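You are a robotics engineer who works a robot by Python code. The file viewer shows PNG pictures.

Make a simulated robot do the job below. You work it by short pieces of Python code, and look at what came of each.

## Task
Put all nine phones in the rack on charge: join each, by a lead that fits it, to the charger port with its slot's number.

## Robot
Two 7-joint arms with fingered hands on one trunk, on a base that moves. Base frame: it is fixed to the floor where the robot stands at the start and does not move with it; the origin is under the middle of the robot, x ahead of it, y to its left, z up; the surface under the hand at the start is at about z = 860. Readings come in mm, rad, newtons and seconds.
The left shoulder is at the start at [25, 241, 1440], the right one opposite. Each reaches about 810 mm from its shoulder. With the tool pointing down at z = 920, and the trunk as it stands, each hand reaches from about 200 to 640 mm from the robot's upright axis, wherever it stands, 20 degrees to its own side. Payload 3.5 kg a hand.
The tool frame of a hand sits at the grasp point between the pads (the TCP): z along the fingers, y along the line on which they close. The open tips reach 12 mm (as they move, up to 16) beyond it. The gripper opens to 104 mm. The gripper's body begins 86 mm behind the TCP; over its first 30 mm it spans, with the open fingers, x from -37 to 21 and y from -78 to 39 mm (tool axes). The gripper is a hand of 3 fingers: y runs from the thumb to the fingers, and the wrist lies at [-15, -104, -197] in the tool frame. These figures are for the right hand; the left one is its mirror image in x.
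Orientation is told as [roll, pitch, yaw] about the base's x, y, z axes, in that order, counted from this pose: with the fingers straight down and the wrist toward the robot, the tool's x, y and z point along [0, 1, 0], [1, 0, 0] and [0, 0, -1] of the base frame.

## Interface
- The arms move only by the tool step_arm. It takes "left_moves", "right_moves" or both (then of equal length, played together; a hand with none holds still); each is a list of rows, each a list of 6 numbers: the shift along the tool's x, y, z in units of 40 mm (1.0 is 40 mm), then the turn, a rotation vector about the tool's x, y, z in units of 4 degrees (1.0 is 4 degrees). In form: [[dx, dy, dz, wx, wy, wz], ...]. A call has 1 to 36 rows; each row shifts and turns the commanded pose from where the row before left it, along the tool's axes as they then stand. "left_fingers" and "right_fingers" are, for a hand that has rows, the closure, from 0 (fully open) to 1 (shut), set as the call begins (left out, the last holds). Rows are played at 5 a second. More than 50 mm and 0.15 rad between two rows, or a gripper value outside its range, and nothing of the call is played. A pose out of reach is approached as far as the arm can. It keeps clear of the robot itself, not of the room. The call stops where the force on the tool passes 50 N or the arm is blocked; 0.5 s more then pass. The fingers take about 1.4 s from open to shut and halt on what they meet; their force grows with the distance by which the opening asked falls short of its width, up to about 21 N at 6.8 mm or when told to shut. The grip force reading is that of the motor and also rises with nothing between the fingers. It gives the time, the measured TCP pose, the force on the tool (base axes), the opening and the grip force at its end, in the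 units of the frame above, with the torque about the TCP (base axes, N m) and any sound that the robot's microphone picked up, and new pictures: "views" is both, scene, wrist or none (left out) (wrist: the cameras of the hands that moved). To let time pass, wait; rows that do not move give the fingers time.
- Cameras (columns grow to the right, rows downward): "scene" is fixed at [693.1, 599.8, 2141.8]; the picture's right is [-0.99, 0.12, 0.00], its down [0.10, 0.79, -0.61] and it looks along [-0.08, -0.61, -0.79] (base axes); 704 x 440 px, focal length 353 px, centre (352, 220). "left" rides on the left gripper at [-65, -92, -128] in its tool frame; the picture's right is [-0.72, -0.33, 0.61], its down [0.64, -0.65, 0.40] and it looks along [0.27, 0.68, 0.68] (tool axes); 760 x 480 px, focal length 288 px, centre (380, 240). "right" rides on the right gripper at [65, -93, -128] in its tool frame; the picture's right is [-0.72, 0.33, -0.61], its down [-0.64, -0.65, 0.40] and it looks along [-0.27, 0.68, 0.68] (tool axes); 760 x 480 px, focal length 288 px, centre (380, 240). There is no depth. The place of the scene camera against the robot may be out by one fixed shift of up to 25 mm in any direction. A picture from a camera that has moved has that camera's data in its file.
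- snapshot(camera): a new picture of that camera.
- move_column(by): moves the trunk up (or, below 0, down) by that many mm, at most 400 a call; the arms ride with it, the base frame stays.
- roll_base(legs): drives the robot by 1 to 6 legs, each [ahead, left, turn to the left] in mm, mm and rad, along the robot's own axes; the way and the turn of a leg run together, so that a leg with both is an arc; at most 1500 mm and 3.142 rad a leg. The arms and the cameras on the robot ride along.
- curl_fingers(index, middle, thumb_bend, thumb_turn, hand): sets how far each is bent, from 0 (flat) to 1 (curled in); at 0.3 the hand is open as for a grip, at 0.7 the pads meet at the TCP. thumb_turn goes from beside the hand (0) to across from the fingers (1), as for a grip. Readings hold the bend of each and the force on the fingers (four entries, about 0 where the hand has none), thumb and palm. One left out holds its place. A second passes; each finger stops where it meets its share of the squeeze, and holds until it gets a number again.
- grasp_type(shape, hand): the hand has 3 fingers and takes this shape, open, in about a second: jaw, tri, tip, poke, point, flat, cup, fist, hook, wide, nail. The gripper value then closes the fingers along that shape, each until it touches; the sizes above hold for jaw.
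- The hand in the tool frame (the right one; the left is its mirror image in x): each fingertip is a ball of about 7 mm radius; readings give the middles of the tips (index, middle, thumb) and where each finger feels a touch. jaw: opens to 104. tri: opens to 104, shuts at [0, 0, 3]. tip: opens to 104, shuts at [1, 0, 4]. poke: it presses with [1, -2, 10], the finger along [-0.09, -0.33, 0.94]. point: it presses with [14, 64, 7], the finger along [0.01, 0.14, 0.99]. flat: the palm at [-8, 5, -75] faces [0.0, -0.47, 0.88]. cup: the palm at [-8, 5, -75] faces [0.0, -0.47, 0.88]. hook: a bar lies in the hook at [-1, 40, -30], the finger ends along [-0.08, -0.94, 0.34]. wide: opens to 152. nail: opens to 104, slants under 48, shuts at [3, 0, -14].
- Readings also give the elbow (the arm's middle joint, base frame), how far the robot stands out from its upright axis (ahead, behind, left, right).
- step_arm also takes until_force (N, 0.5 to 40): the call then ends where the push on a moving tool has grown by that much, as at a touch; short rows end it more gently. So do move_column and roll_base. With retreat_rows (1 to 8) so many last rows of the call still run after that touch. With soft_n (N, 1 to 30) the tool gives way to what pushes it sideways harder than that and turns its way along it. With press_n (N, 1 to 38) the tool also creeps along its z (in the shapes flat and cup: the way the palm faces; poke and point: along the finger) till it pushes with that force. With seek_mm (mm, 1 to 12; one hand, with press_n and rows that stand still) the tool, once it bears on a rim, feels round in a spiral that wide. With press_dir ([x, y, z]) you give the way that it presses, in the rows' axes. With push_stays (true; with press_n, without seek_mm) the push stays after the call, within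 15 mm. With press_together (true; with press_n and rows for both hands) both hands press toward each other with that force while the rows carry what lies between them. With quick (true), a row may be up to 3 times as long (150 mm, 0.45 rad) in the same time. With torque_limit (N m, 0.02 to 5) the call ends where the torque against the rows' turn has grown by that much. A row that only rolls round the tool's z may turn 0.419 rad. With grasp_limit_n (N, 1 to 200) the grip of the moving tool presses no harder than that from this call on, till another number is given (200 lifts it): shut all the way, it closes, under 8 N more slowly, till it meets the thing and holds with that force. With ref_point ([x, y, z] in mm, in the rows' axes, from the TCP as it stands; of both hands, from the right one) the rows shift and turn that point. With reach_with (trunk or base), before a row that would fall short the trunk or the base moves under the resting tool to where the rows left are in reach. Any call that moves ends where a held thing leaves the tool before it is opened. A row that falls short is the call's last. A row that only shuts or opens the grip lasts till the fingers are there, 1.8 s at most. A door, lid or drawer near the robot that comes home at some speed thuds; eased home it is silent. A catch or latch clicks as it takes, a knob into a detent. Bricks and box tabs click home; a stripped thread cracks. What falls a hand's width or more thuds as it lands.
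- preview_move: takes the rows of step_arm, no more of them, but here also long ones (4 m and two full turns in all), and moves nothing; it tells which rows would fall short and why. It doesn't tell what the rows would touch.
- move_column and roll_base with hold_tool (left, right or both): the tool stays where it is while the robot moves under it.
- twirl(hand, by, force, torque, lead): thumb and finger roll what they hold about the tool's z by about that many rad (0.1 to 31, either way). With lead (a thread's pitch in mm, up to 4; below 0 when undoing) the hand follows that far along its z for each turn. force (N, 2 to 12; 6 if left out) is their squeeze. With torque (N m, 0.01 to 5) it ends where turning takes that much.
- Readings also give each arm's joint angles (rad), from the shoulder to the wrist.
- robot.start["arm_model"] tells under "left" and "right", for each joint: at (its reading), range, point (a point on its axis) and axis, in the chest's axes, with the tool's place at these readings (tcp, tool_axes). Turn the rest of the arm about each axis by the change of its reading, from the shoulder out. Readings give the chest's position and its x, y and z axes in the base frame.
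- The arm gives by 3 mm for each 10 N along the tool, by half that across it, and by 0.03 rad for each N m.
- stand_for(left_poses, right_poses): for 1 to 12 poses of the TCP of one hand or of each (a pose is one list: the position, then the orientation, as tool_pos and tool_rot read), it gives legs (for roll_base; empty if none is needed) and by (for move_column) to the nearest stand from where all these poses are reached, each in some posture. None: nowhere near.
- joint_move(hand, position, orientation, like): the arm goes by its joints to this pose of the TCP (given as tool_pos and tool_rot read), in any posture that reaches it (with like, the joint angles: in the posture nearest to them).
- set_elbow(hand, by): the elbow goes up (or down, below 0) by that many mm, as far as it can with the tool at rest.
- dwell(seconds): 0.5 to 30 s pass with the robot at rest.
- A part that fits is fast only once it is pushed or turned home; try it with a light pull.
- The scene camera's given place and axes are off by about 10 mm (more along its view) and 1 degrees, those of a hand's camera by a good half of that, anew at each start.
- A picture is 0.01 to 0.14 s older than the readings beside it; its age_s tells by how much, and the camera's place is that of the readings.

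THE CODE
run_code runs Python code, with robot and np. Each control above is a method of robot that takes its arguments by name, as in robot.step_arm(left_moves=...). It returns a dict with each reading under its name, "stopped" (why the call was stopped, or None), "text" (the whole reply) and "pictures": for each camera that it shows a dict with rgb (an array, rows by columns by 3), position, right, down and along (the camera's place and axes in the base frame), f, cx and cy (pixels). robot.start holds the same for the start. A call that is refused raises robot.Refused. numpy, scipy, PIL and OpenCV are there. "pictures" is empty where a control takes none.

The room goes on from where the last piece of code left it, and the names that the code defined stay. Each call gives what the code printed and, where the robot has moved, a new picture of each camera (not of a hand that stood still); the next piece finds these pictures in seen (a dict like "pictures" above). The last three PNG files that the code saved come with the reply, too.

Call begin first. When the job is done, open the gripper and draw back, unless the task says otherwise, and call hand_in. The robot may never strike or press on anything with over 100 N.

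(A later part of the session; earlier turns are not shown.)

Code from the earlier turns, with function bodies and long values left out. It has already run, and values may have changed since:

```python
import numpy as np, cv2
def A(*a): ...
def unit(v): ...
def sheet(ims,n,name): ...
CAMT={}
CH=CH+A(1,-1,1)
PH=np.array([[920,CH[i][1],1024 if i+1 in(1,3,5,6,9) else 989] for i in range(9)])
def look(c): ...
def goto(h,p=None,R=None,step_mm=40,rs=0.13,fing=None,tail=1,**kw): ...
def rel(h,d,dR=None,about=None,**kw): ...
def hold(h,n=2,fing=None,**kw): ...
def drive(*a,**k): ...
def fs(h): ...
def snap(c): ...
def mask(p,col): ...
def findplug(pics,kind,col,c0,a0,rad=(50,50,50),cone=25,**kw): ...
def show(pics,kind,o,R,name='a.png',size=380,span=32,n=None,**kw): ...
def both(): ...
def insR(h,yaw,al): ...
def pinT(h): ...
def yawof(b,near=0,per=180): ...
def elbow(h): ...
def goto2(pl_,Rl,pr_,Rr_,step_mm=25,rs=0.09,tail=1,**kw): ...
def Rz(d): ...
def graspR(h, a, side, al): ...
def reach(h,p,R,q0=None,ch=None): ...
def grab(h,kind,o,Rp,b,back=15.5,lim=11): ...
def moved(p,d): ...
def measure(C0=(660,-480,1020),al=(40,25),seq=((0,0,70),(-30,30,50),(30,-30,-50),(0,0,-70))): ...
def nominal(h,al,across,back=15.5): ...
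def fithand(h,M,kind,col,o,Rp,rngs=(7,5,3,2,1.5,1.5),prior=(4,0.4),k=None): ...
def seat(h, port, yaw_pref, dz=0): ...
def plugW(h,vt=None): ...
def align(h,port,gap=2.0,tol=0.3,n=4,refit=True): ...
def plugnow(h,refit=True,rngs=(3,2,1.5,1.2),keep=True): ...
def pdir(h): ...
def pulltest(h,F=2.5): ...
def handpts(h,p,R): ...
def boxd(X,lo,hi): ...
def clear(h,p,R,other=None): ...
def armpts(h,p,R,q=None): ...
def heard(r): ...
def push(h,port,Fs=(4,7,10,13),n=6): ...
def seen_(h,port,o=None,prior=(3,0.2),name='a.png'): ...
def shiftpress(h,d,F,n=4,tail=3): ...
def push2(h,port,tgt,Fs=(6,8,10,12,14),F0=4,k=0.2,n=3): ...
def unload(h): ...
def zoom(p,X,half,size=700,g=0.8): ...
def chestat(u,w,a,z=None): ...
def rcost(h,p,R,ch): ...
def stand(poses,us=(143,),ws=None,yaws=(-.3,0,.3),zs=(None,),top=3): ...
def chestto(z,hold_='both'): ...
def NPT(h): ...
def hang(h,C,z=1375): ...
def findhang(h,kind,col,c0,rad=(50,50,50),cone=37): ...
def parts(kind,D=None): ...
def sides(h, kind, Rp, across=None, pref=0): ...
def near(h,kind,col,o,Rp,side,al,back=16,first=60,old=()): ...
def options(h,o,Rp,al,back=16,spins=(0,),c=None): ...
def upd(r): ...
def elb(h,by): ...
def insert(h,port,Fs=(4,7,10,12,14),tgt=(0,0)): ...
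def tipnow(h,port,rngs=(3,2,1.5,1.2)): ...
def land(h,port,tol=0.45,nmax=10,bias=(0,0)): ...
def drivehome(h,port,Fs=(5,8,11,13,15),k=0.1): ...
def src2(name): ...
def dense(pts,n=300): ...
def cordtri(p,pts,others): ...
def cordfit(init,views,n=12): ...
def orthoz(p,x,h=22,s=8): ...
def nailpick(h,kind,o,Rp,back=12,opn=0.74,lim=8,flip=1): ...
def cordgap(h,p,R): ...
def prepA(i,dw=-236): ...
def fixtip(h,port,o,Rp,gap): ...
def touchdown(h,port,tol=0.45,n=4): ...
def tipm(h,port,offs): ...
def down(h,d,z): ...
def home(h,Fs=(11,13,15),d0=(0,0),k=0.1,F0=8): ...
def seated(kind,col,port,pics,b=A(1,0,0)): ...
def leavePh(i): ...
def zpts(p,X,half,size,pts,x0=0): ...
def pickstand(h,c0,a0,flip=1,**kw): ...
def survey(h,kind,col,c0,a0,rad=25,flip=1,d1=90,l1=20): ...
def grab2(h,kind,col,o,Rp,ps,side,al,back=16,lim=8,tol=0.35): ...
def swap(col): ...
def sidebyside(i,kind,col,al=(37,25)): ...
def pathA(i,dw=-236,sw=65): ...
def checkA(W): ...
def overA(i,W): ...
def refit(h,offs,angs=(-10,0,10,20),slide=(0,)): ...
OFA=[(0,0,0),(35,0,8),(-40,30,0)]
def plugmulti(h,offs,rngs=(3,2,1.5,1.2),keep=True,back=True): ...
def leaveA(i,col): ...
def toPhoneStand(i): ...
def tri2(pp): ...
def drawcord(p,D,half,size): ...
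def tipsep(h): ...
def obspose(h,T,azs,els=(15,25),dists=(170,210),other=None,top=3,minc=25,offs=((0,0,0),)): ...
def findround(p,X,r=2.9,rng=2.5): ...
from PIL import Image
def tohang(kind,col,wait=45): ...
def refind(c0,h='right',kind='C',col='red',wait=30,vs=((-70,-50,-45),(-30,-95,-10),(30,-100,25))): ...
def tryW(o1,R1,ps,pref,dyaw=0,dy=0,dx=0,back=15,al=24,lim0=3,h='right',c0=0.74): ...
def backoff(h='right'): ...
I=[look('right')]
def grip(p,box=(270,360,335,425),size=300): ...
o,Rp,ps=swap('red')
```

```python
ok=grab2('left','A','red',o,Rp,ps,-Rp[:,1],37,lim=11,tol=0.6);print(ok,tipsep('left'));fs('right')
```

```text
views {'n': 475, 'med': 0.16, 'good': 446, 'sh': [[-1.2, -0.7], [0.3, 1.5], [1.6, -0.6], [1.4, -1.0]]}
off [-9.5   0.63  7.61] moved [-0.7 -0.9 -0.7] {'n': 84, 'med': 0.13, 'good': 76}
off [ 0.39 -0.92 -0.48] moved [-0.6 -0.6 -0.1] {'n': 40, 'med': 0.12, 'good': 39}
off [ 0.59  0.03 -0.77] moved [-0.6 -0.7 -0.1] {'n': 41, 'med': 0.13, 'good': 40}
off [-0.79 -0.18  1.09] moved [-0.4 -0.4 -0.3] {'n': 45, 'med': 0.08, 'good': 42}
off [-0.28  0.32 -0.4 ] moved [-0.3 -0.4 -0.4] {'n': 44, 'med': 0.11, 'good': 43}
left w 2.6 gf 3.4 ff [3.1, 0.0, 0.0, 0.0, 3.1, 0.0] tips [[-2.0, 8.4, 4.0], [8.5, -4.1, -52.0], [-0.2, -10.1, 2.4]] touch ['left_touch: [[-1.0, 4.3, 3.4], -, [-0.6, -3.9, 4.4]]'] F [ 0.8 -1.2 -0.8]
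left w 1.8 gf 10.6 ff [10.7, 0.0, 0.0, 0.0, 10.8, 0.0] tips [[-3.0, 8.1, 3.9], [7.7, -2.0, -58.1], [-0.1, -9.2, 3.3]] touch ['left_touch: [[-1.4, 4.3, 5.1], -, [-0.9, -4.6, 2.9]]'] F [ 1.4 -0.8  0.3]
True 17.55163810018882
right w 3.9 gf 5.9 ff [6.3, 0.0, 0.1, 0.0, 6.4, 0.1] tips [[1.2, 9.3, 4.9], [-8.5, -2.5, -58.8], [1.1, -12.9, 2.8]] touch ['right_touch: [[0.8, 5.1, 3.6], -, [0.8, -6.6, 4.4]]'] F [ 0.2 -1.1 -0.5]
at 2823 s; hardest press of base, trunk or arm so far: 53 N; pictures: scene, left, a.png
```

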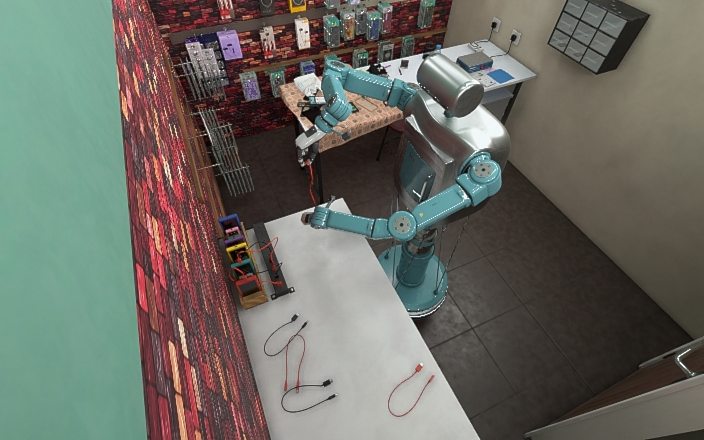

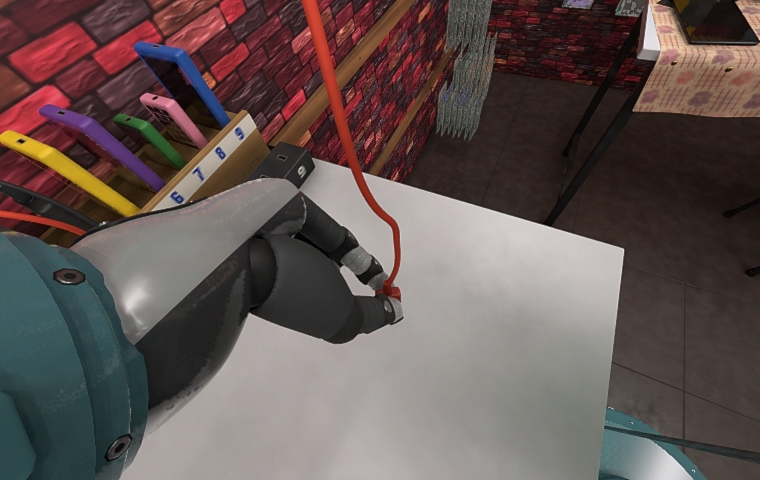

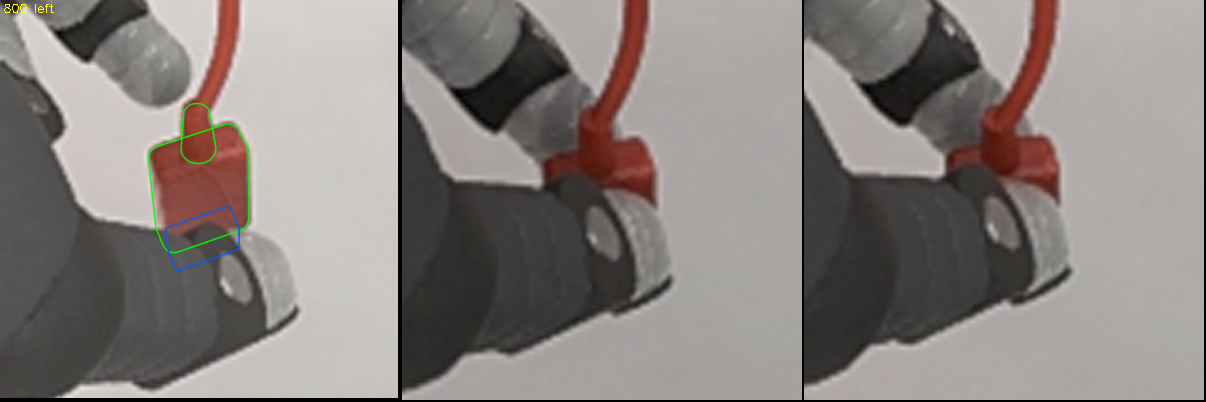

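```python
i=4;M=sidebyside(i,'C','red')
```

```text
[ 370. -129. 1066.] [ 426. -978. 1215.]
left o [ 7.81  0.22 18.62] al 35.8 tilt_y 0.1 b [-0.81 -0.01  0.58] pinch in plug [-16.72  -1.79   1.7 ] {'n': 339, 'med': 0.19, 'good': 258, 'sh': [[-0.7, -0.5], [-0.7, -0.2], [-0.1, 0.7], [0.8, -0.1]]}
right o [-8.47 -1.07 15.25] al 28.4 tilt_y -2.2 b [-0.01  1.    0.04] pinch in plug [-14.13  -0.94  -2.56] {'n': 230, 'med': 0.18, 'good': 201, 'sh': [[-0.0, 0.5], [0.2, -0.4], [0.2, 0.3], [-0.1, 0.1]]}
left w 0.1 gf 11.0 ff [11.3, 0.0, 0.0, 0.0, 11.4, 0.1] tips [[-3.0, 8.1, 3.9], [7.7, -2.0, -58.1], [-2.3, -9.6, 4.4]] touch ['left_touch: [[-2.0, 3.8, 4.2], -, [-2.2, -4.2, 4.2]]'] F [ 0.5 -0.1 -0.2]
right w 5.5 gf 5.8 ff [6.3, 0.0, 0.0, 0.1, 6.4, 0.0] tips [[0.8, 10.1, 5.1], [-8.5, -2.5, -58.8], [0.1, -11.7, 3.3]] touch ['right_touch: [[1.2, 5.2, 4.1], -, [0.3, -7.4, 3.1]]'] F [-0.6 -0.   0.3]
at 2842 s; hardest press of base, trunk or arm so far: 53 N; pictures: scene, right, left, a.png
```

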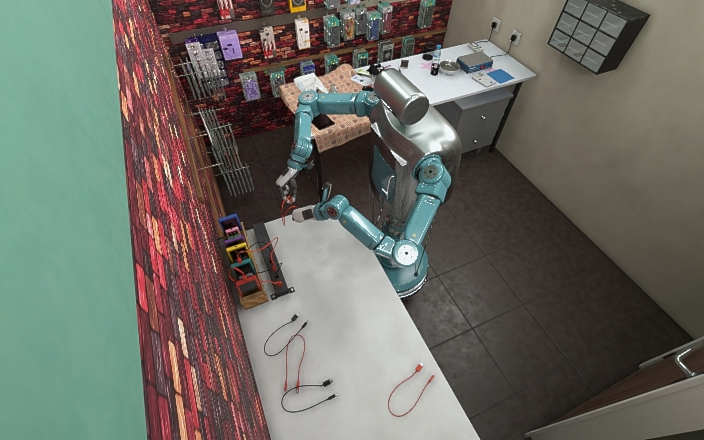

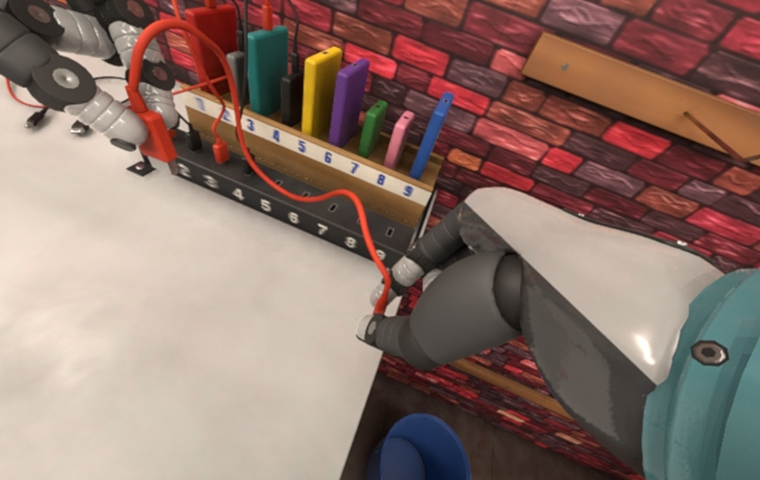

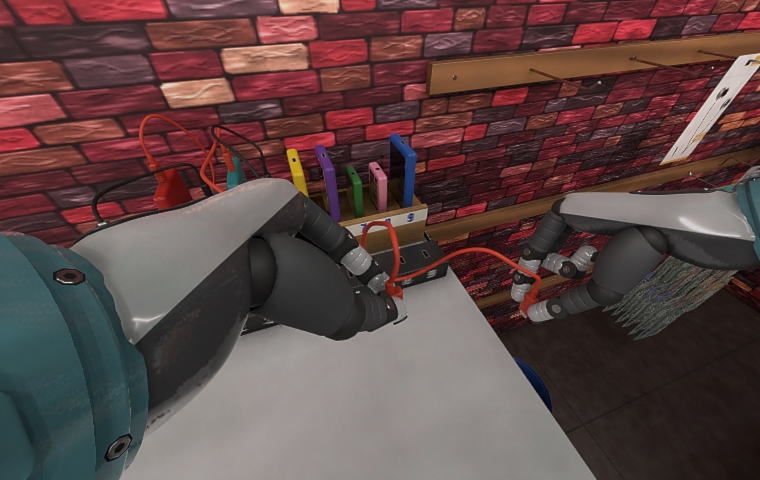

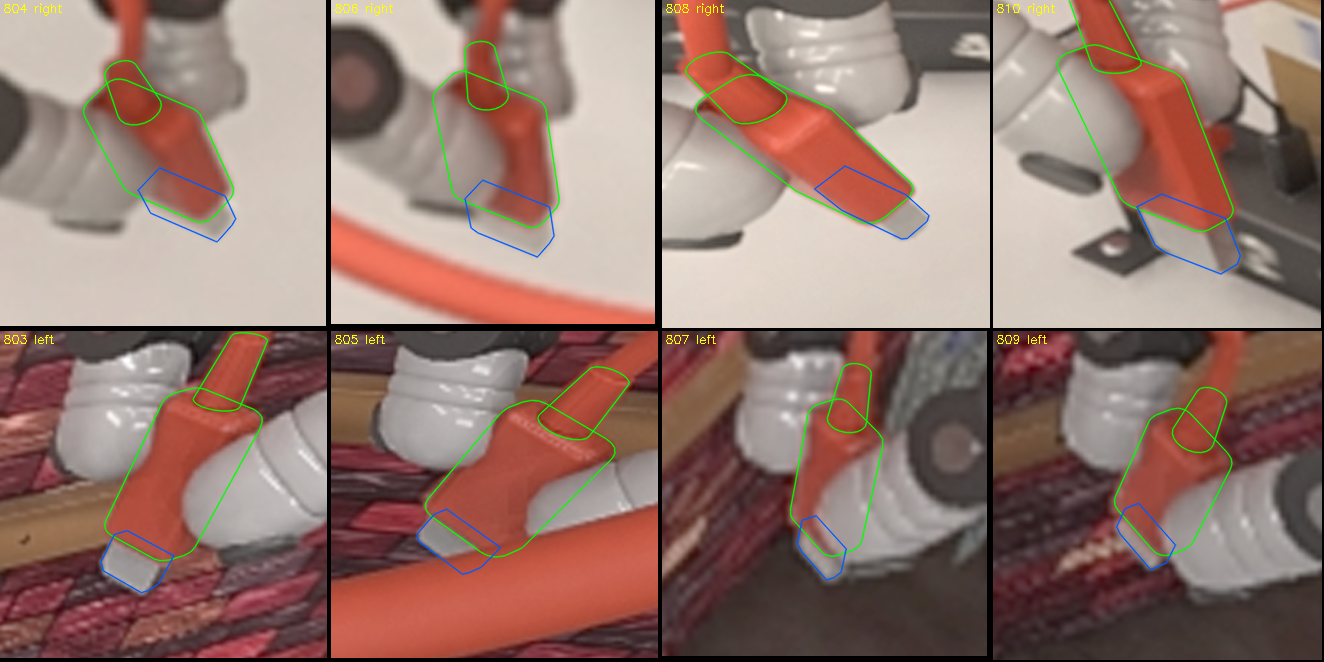

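```python
a,b=both()
sheet([np.array(Image.fromarray(a['rgb'][20:200,400:760]).resize((1440,720),Image.LANCZOS)),np.array(Image.fromarray(b['rgb'][20:200,400:760]).resize((1440,720),Image.LANCZOS))],1,'a.png');HK=(a,b)
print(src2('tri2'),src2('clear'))
drive(141,CH[i][1]-215,-0.05,hold_tool='both');print(elbow('left'),elbow('right'))
if elbow('left')[2]<1150:elb('left',float(1170-elbow('left')[2]))
W=pathA(i);checkA(W)
```

```text
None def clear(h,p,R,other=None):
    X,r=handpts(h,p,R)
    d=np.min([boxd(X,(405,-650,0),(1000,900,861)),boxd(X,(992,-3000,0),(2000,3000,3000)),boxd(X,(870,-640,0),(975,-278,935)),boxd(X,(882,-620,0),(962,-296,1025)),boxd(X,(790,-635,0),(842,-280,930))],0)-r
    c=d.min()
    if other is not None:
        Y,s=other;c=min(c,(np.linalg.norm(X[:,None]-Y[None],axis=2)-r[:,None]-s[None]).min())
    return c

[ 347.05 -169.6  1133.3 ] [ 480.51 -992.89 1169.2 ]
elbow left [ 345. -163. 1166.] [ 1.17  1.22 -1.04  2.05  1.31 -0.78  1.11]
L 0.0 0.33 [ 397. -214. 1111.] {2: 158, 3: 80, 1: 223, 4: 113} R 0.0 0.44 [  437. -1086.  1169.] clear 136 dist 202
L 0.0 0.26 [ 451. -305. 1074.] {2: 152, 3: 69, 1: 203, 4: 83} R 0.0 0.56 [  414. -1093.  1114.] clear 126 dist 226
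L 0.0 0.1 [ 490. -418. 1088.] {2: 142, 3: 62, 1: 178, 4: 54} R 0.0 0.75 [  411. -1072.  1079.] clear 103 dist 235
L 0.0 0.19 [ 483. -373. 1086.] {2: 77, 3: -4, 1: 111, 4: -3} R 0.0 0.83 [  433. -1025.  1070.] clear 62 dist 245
at 2847 s; hardest press of base, trunk or arm so far: 53 N; pictures: scene, a.png
```

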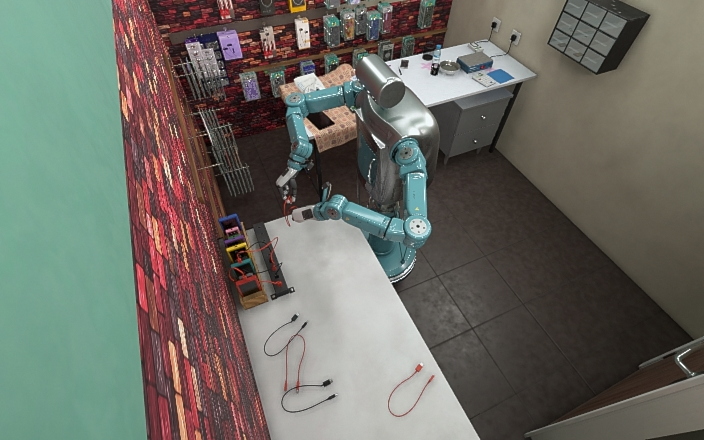

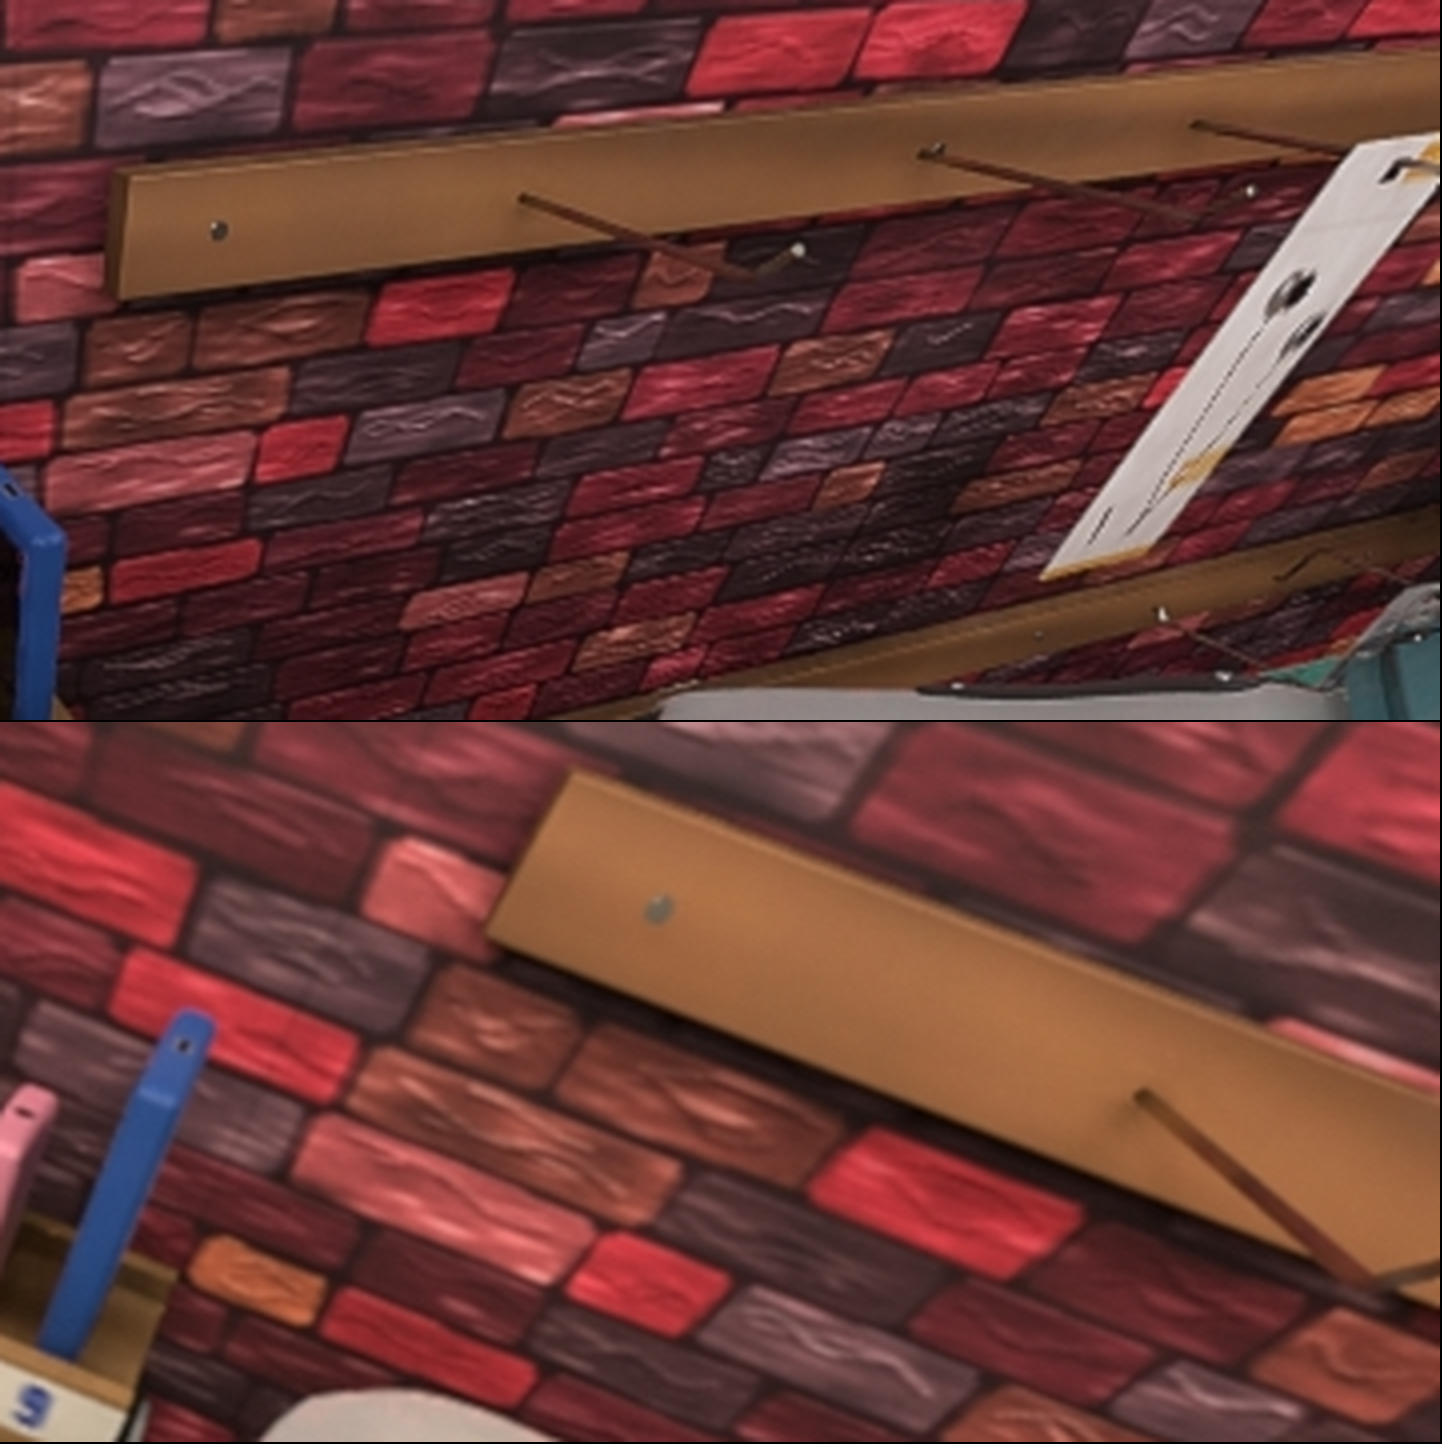

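```python
def tri(views):
    Aa=np.zeros((3,3));bb=np.zeros(3)
    for p,(x,y) in views:
        d=unit(p['along']+p['right']*(x-p['cx'])/p['f']+p['down']*(y-p['cy'])/p['f']);Mx=np.eye(3)-np.outer(d,d);Aa+=Mx;bb+=Mx@p['position']
    return np.linalg.solve(Aa,bb)
f1=lambda x,y:(400+x/4,20+y/4);f2=lambda x,y:(400+x/4,20+(y-722)/4)
for nm,p1,p2 in [('rail top corner',(128,178),(572,772)),('rail bottom corner',(120,298),(488,935)),('screw',(219,231),(659,911)),('hook base',(525,199),(1143,1097)),('hook bend',(752,275),(1375,1283))]:
    print(nm,tri([(HK[0],f1(*p1)),(HK[1],f2(*p2))]).round())
o,Rp=overA(i,W)
```

```text
rail top corner [ 984. -678. 1102.]
rail bottom corner [ 984. -680. 1061.]
screw [ 983. -719. 1081.]
hook base [ 979. -857. 1082.]
hook bend [ 870. -859. 1082.]
[-0.54 -1.36 46.68] {'n': 84, 'med': 0.18, 'good': 59, 'dpin': [1.0, 0.6, 0.1], 'da': [1.6, 1.8, 2.5], 'nloc': (40, 380)} [ 482. -369. 1091.] [  431. -1025.  1070.]
left w 0.1 gf 10.8 ff [11.0, 0.0, 0.0, 0.0, 11.2, 0.0] tips [[-0.5, 7.9, 4.8], [7.7, -2.0, -58.1], [-0.1, -9.3, 3.3]] touch ['left_touch: [[-1.0, 3.3, 3.2], -, [0.3, -4.1, 3.3]]'] F [-0.8  0.5 -0.8]
right w 5.5 gf 5.5 ff [6.2, 0.1, 0.1, 0.0, 6.4, 0.0] tips [[0.8, 10.1, 5.1], [-8.5, -2.5, -58.8], [0.1, -11.7, 3.3]] touch ['right_touch: [[0.6, 5.0, 3.2], -, [-0.1, -7.6, 3.8]]'] F [ 0.1 -0.1 -0.2]
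at 2857 s; hardest press of base, trunk or arm so far: 53 N; pictures: scene, right, left, a.png
```

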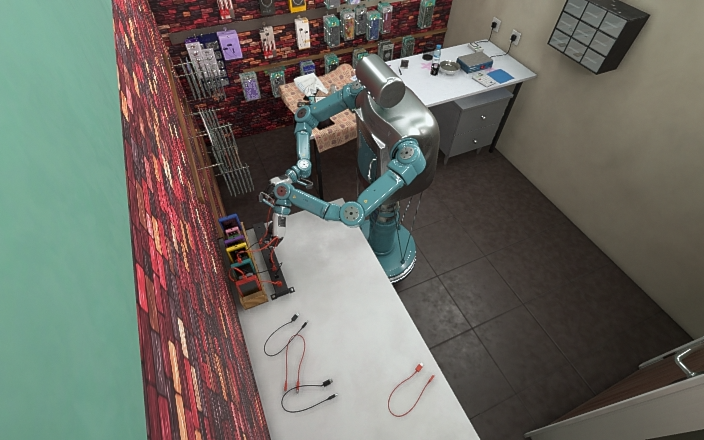

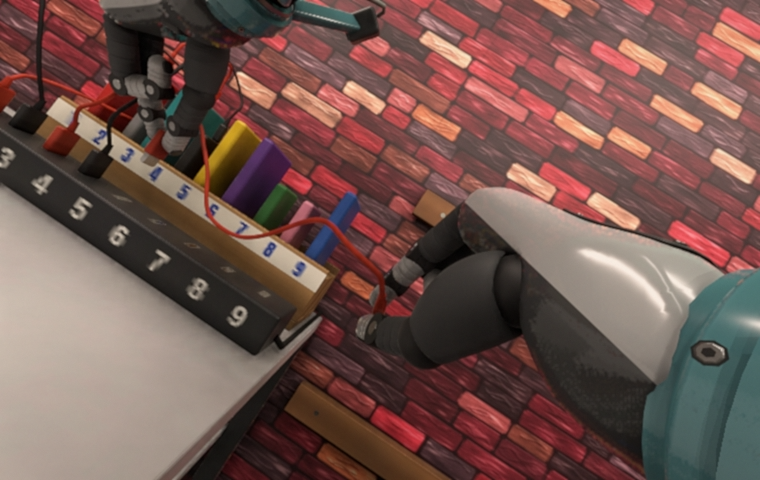

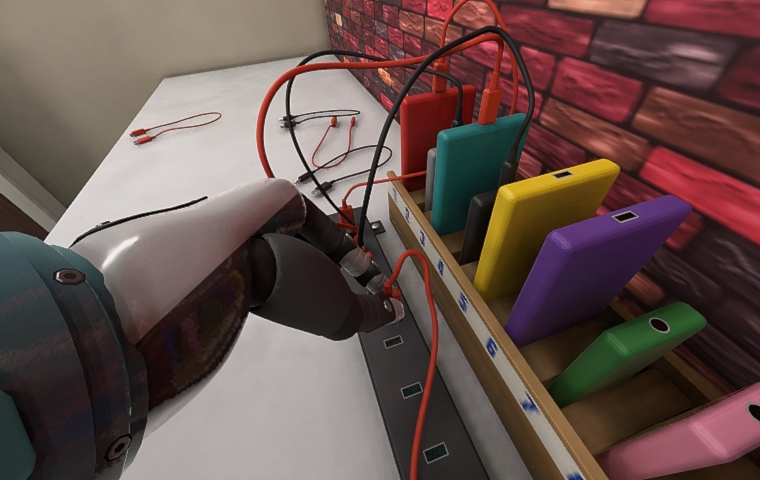

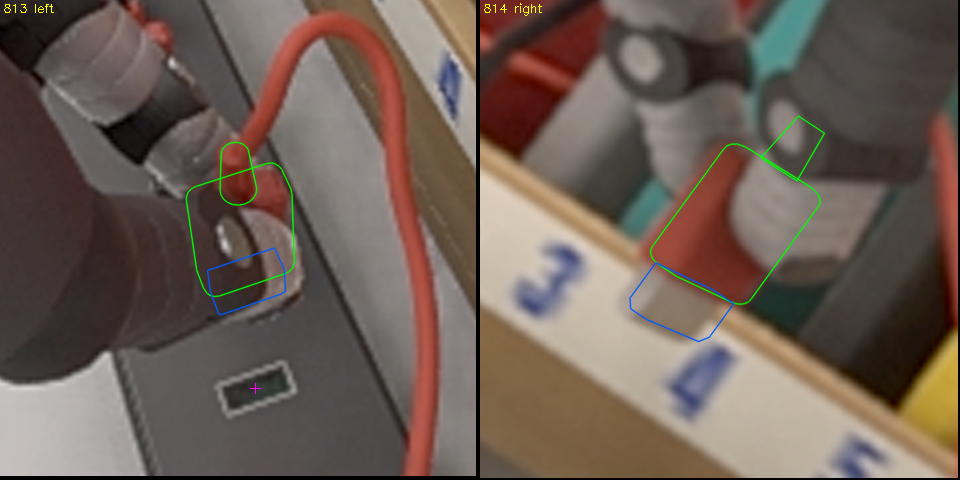

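```python
def clear(h,p,R,other=None):
    X,r=handpts(h,p,R)
    d=np.min([boxd(X,(405,-650,0),(1000,900,861)),boxd(X,(992,-3000,0),(2000,3000,3000)),boxd(X,(870,-640,0),(975,-278,935)),boxd(X,(882,-620,0),(962,-296,1025)),boxd(X,(790,-635,0),(842,-280,930)),boxd(X,(980,-3000,1058),(1000,-675,1105)),boxd(X,(845,-865,1076),(990,-852,1100)),boxd(X,(845,-1060,1076),(990,-1020,1100))],0)-r
    c=d.min()
    if other is not None:
        Y,s=other;c=min(c,(np.linalg.norm(X[:,None]-Y[None],axis=2)-r[:,None]-s[None]).min())
    return c
rel('left',(0,0,-15),step_mm=4,until_force=2.5,tail=2)
o,Rp,ps=refit('left',OFA);print(o-CH[i])
fixtip('left',CH[i],o,Rp,4.0)
e,o,Rp,ps=tipm('left',CH[i],OFA);show(ps,'A',o,Rp,size=380,span=36,pts=[CH[i]])
```

```text
left al 39.0 tilt_y 0.1 pinch in plug [-16.82  -0.4    0.64] {'n': 183, 'med': 0.21, 'good': 144} [(144, 20), (143, -10), (143, 10), (142, 0)]
[-2.09 -1.32 31.78]
  vt scatter [[0.1, 0.0, -0.2], [-0.3, 0.0, 0.1], [0.1, -0.1, 0.0]] own nloc 19 vt-pos [ 0.6  0.2 -0.7]
tip [ 0.96 -0.42  3.36] axis [ 0.01 -0.02] b [ 1. -0.] good 142 / 174 dpin [0.0, 0.4, 0.5] F [-0.7  0.5  0.5]
at 2870 s; hardest press of base, trunk or arm so far: 53 N; pictures: scene, left, a.png
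```

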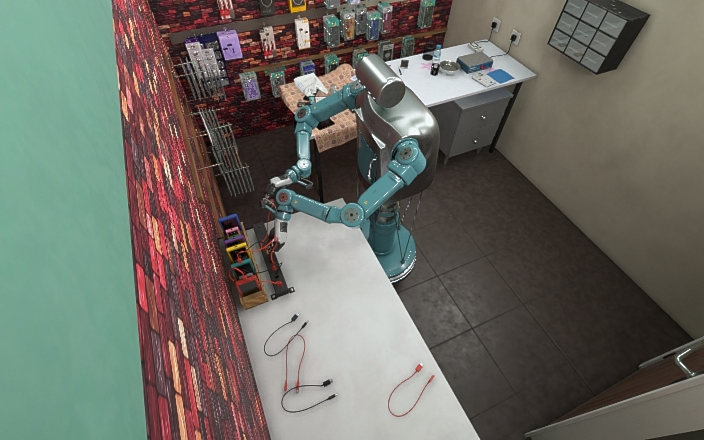

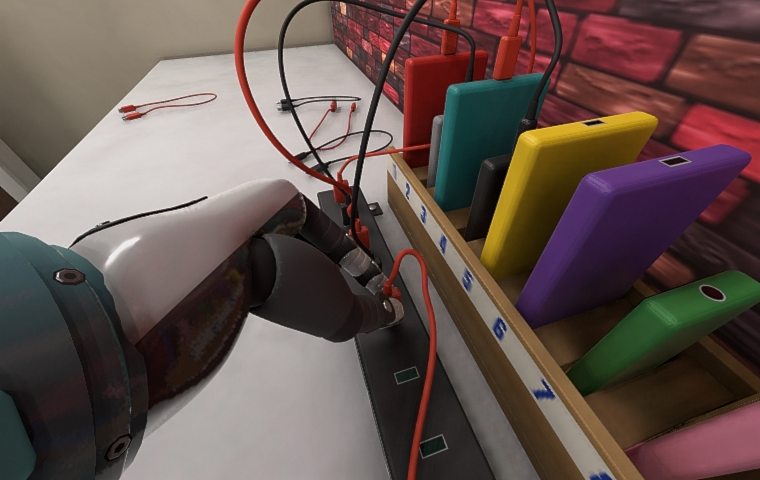

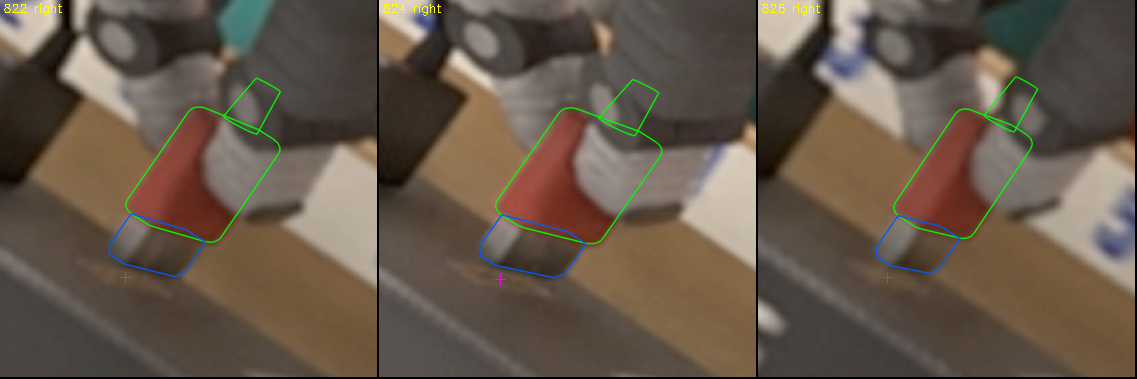

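```python
down('left',-e*0.8,e[2]);ok=home('left',Fs=(5,8),F0=2.5)
e,o,Rp,ps=tipm('left',CH[i],OFA[:2]);show(ps,'A',o,Rp,size=380,span=36,pts=[CH[i]])
```

```text
push 5 F [-0.1 -0.1  4.4] pos [ 810.8 -458.   922.7] None
push 8 F [0.5 0.6 7.2] pos [ 811.2 -456.7  919.9] None
  vt scatter [[-0.0, 0.0, 0.2], [0.0, -0.0, -0.2]] own nloc 8 vt-pos [ 0.  -0.9  1.5]
tip [ 0.84  0.8  -3.49] axis [0.09 0.  ] b [1.   0.03] good 83 / 97 dpin [-1.1, -0.2, -0.8] F [-1.  -0.3  7. ]
at 2879 s; hardest press of base, trunk or arm so far: 53 N; pictures: scene, left, a.png
```

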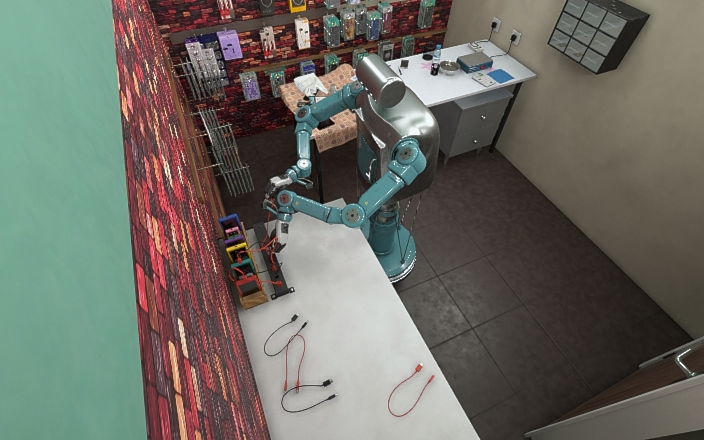

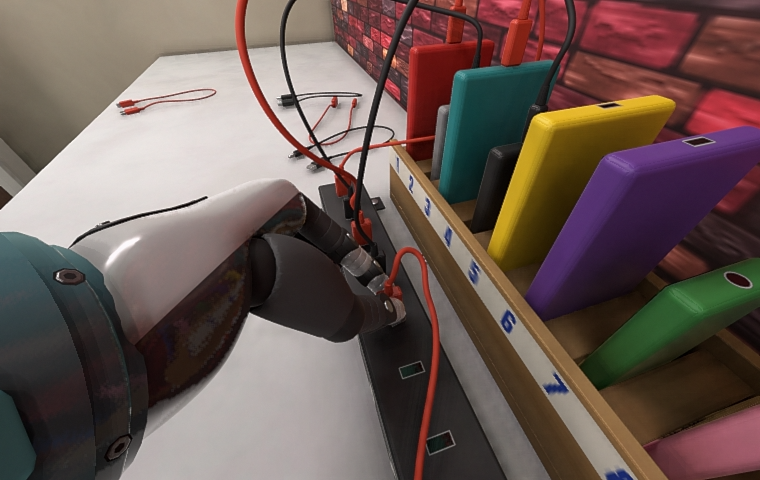

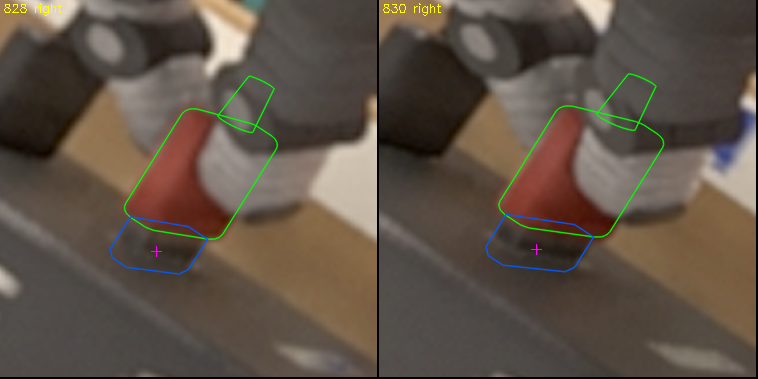

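```python
ok=home('left',Fs=(9,11,13,15),F0=8,d0=Rp[:2,0]*18);print(ok);fs('left')
e,o,Rp,ps=tipm('left',CH[i],OFA[:2]);show(ps,'A',o,Rp,size=380,span=36,pts=[CH[i]])
```

```text
push 9 F [-1.5 -0.6  8.3] pos [ 811.4 -456.7  920. ] None
push 11 F [-0.1 -0.8 10.3] pos [ 811.7 -456.8  919.6] None
SOUND ['heard: snap']
push 13 F [-0.6  0.9 11.3] pos [ 812.5 -458.1  915.3] None
True
left w 0.2 gf 11.1 ff [12.6, 0.0, 0.0, 0.0, 12.7, 0.0] tips [[-2.3, 7.1, 3.8], [7.7, -2.0, -58.1], [-0.6, -9.5, 4.1]] touch ['left_touch: [[-2.2, 3.2, 4.5], -, [-1.0, -5.1, 4.0]]'] F [-2.1  0.3  9.4]
  vt scatter [[0.3, 0.1, -0.2], [-0.3, -0.1, 0.2]] own nloc 10 vt-pos [-0.4 -0.   0. ]
tip [ 0.6   0.63 -8.38] axis [0.02 0.02] b [1. 0.] good 69 / 73 dpin [-0.7, -0.5, -0.5] F [-1.9 -0.8  9.1]
at 2887 s; hardest press of base, trunk or arm so far: 53 N; pictures: scene, left, a.png
```

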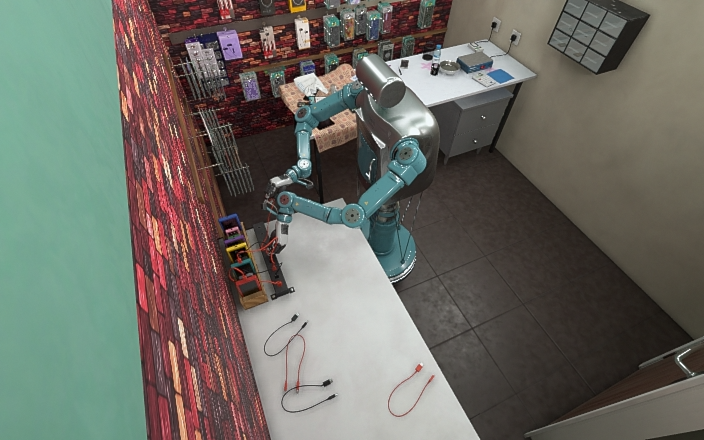

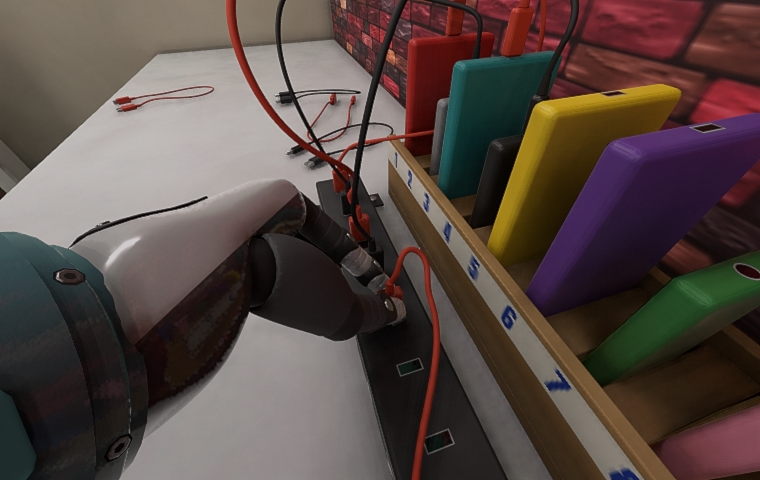

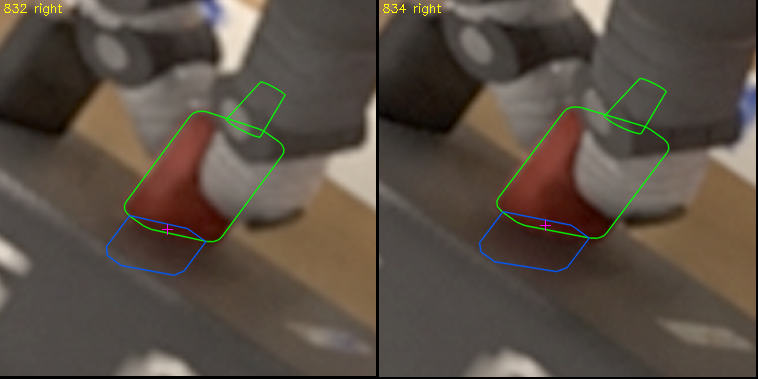

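```python
leaveA(i,'red');toPhoneStand(i);fs('right');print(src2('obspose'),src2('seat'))
```

```text
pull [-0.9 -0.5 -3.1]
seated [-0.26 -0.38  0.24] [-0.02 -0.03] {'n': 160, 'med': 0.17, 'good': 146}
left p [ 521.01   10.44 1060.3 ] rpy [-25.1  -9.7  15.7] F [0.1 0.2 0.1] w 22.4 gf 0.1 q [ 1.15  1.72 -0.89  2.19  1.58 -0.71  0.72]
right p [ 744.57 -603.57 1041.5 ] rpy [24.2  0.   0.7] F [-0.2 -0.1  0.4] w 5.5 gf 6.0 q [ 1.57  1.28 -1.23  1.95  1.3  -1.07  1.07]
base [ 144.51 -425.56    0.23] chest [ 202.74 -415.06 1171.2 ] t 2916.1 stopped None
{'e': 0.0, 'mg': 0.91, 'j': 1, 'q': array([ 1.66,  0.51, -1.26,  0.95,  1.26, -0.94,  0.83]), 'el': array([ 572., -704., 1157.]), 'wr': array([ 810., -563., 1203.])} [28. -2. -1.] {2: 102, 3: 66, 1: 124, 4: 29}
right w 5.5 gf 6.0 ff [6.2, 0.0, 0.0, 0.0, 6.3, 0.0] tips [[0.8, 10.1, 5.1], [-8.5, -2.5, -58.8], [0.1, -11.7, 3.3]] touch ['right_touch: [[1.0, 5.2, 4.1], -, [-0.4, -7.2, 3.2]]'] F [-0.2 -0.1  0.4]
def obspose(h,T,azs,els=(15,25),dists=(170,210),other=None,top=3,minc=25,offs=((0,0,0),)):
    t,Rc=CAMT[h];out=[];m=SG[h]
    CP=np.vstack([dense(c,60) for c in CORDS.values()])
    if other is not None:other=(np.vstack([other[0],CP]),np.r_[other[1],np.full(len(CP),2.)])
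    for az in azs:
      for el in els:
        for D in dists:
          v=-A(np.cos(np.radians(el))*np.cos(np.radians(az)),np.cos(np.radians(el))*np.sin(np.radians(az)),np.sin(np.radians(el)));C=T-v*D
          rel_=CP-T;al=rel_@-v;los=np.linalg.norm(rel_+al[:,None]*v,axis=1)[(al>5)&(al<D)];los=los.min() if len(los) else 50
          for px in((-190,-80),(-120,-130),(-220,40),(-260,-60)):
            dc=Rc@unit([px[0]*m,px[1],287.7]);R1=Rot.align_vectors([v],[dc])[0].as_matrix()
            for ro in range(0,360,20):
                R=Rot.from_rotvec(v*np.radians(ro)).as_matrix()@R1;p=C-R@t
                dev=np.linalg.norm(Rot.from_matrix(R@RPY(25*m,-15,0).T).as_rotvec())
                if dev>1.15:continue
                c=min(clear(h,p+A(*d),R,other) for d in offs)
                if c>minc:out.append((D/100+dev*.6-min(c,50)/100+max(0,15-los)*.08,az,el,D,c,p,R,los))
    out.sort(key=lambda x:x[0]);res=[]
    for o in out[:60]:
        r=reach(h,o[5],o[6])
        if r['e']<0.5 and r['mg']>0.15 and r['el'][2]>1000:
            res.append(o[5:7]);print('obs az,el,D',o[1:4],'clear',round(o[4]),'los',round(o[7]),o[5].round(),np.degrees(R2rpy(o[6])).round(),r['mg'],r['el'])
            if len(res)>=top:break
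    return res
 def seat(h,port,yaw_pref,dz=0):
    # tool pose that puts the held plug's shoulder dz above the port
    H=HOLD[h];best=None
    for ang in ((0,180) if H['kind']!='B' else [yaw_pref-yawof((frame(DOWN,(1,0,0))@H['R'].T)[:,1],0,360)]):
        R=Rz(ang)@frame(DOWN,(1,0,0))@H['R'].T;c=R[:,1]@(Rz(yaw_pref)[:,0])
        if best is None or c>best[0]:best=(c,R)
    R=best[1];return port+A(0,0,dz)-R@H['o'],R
at 2916 s; hardest press of base, trunk or arm so far: 53 N; pictures: scene, right, left, a.png
```

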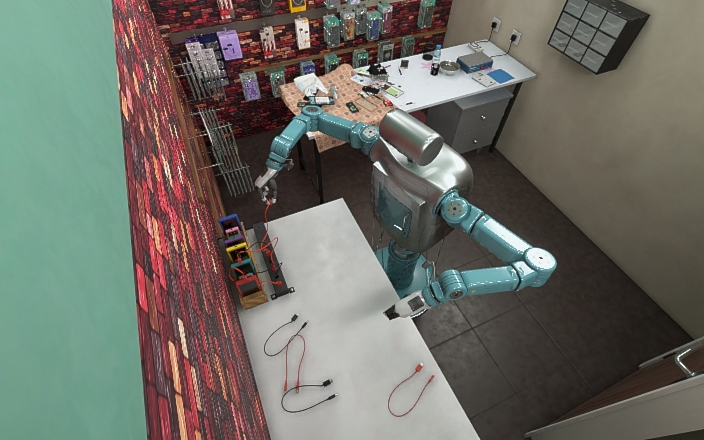

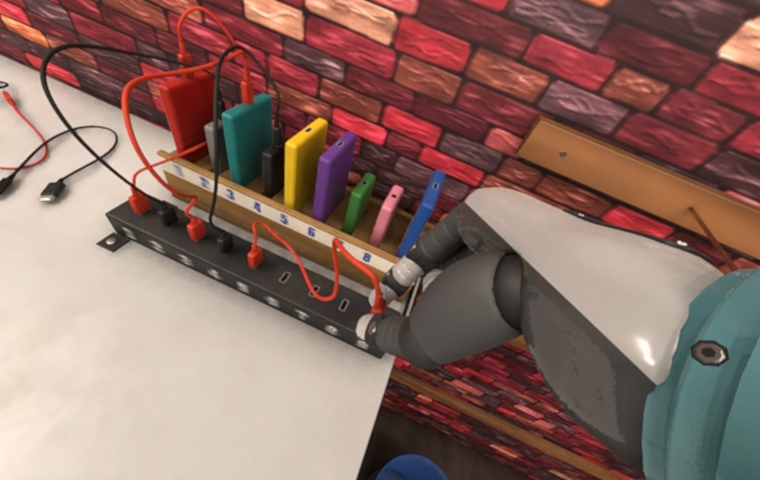

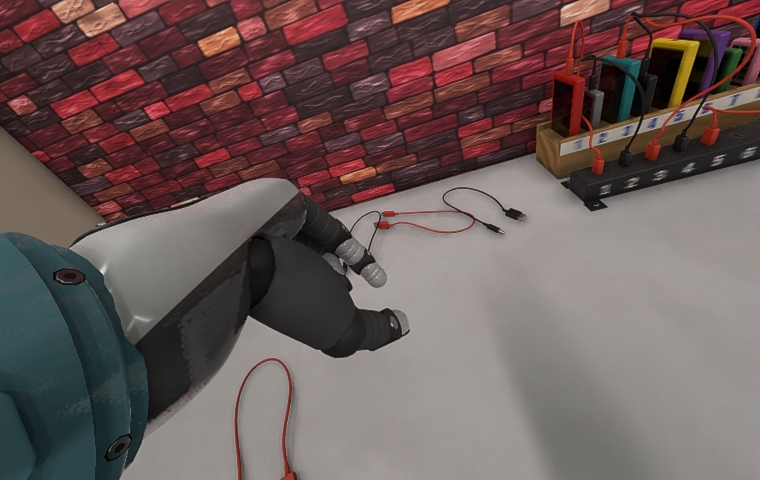

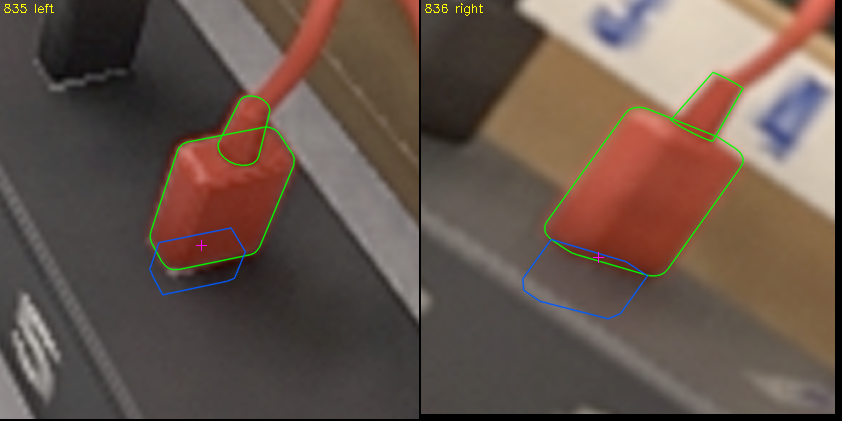

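```python
def overPh(i,dz=28):
    w=CH[i][1];p,R=seat('right',PH[i],0,dz)
    for q in ((810,w-70,1090),(885,w-20,1092)):
        r=goto('right',q,R,step_mm=10,rs=0.05,tail=0,until_force=2.5)
        if r['stopped']:raise RuntimeError('stopped')
    r=goto('right',p,R,step_mm=6,tail=2,until_force=2.5);fs('right')
    p0,R0=seat('right',PH[i],0,0)
    return obspose('left',PH[i]+A(0,0,10),(150,160,170,180,190),els=(15,25,35),dists=(200,240,280),other=armpts('right',p0,R0),top=5)
OB=overPh(i)
```

```text
right w 4.5 gf 6.0 ff [6.5, 0.1, 0.1, 0.0, 6.4, 0.1] tips [[1.4, 9.6, 3.9], [-8.5, -2.5, -58.8], [1.1, -13.6, 2.7]] touch ['right_touch: [[1.5, 5.4, 4.3], -, [0.9, -6.8, 3.8]]'] F [ 0.8 -0.4 -0.9]
obs az,el,D (170, 25, 200) clear 31 los 30 [ 907. -342. 1129.] [ 35. -42. -21.] 0.2 [ 471. -198. 1165.]
obs az,el,D (160, 35, 240) clear 28 los 27 [ 901. -336. 1107.] [-11. -36.   4.] 0.36 [ 470. -149. 1150.]
obs az,el,D (170, 35, 240) clear 41 los 38 [ 875. -321. 1129.] [ 17. -32.  -2.] 0.25 [ 471. -181. 1190.]
obs az,el,D (160, 35, 240) clear 34 los 27 [ 915. -357. 1136.] [  9. -39. -20.] 0.27 [ 472. -175. 1174.]
obs az,el,D (160, 35, 240) clear 38 los 27 [ 899. -315. 1129.] [ 17. -32. -12.] 0.29 [ 471. -171. 1186.]
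at 2928 s; hardest press of base, trunk or arm so far: 53 N; pictures: scene, right
```

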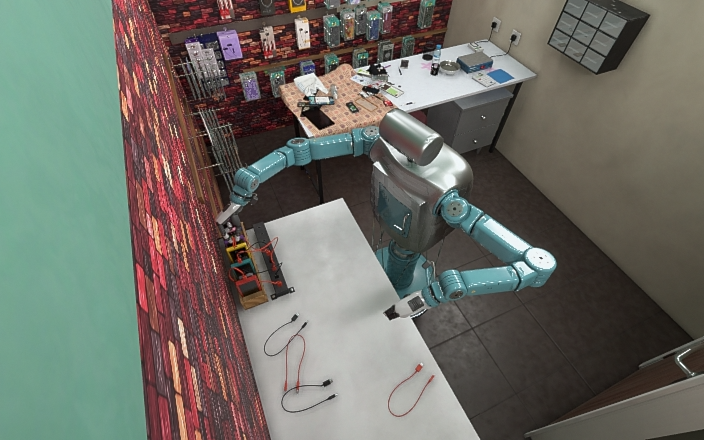

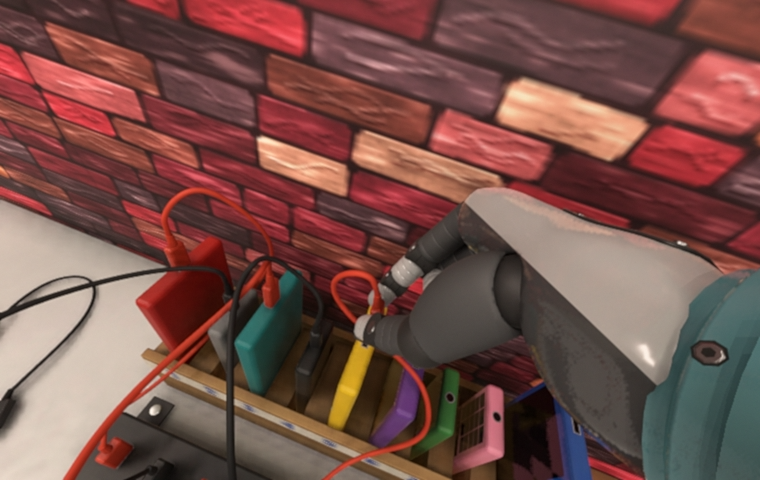

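```python
p0,R0=seat('right',PH[i],0,0)
OB2=obspose('left',PH[i]+A(0,0,10),(165,175,185,195),els=(10,16,22),dists=(220,260,300),other=armpts('right',p0,R0),top=8)
t_,Rc_=CAMT['left'];print([(p+R@t_).round() for p,R in OB2])
```

```text
obs az,el,D (165, 22, 220) clear 35 los 21 [ 891. -325. 1120.] [ -3. -43. -16.] 0.36 [ 469. -148. 1144.]
obs az,el,D (175, 22, 220) clear 33 los 35 [ 870. -336. 1126.] [  1. -43. -10.] 0.28 [ 471. -175. 1157.]
obs az,el,D (165, 16, 220) clear 33 los 17 [ 884. -330. 1124.] [  6. -49. -24.] 0.4 [ 466. -138. 1126.]
obs az,el,D (175, 16, 220) clear 30 los 31 [ 864. -343. 1131.] [ 11. -48. -19.] 0.3 [ 471. -168. 1143.]
obs az,el,D (165, 22, 260) clear 50 los 21 [ 855. -316. 1135.] [ -3. -43. -16.] 0.48 [ 464. -113. 1144.]
obs az,el,D (175, 22, 260) clear 47 los 35 [ 833. -333. 1141.] [  1. -43. -10.] 0.37 [ 470. -146. 1163.]
obs az,el,D (165, 16, 260) clear 47 los 17 [ 847. -320. 1135.] [  6. -49. -24.] 0.51 [ 460. -104. 1123.]
obs az,el,D (165, 22, 260) clear 30 los 21 [ 855. -319. 1107.] [ -7. -34. -15.] 0.46 [ 466. -120. 1152.]
[array([ 725., -405., 1115.]), array([ 718., -440., 1115.]), array([ 717., -403., 1094.]), array([ 711., -440., 1094.]), array([ 689., -396., 1130.]), array([ 682., -437., 1130.]), array([ 680., -393., 1105.]), array([ 689., -396., 1130.])]
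at 2928 s; hardest press of base, trunk or arm so far: 53 N; pictures: none, as the robot has not moved
```

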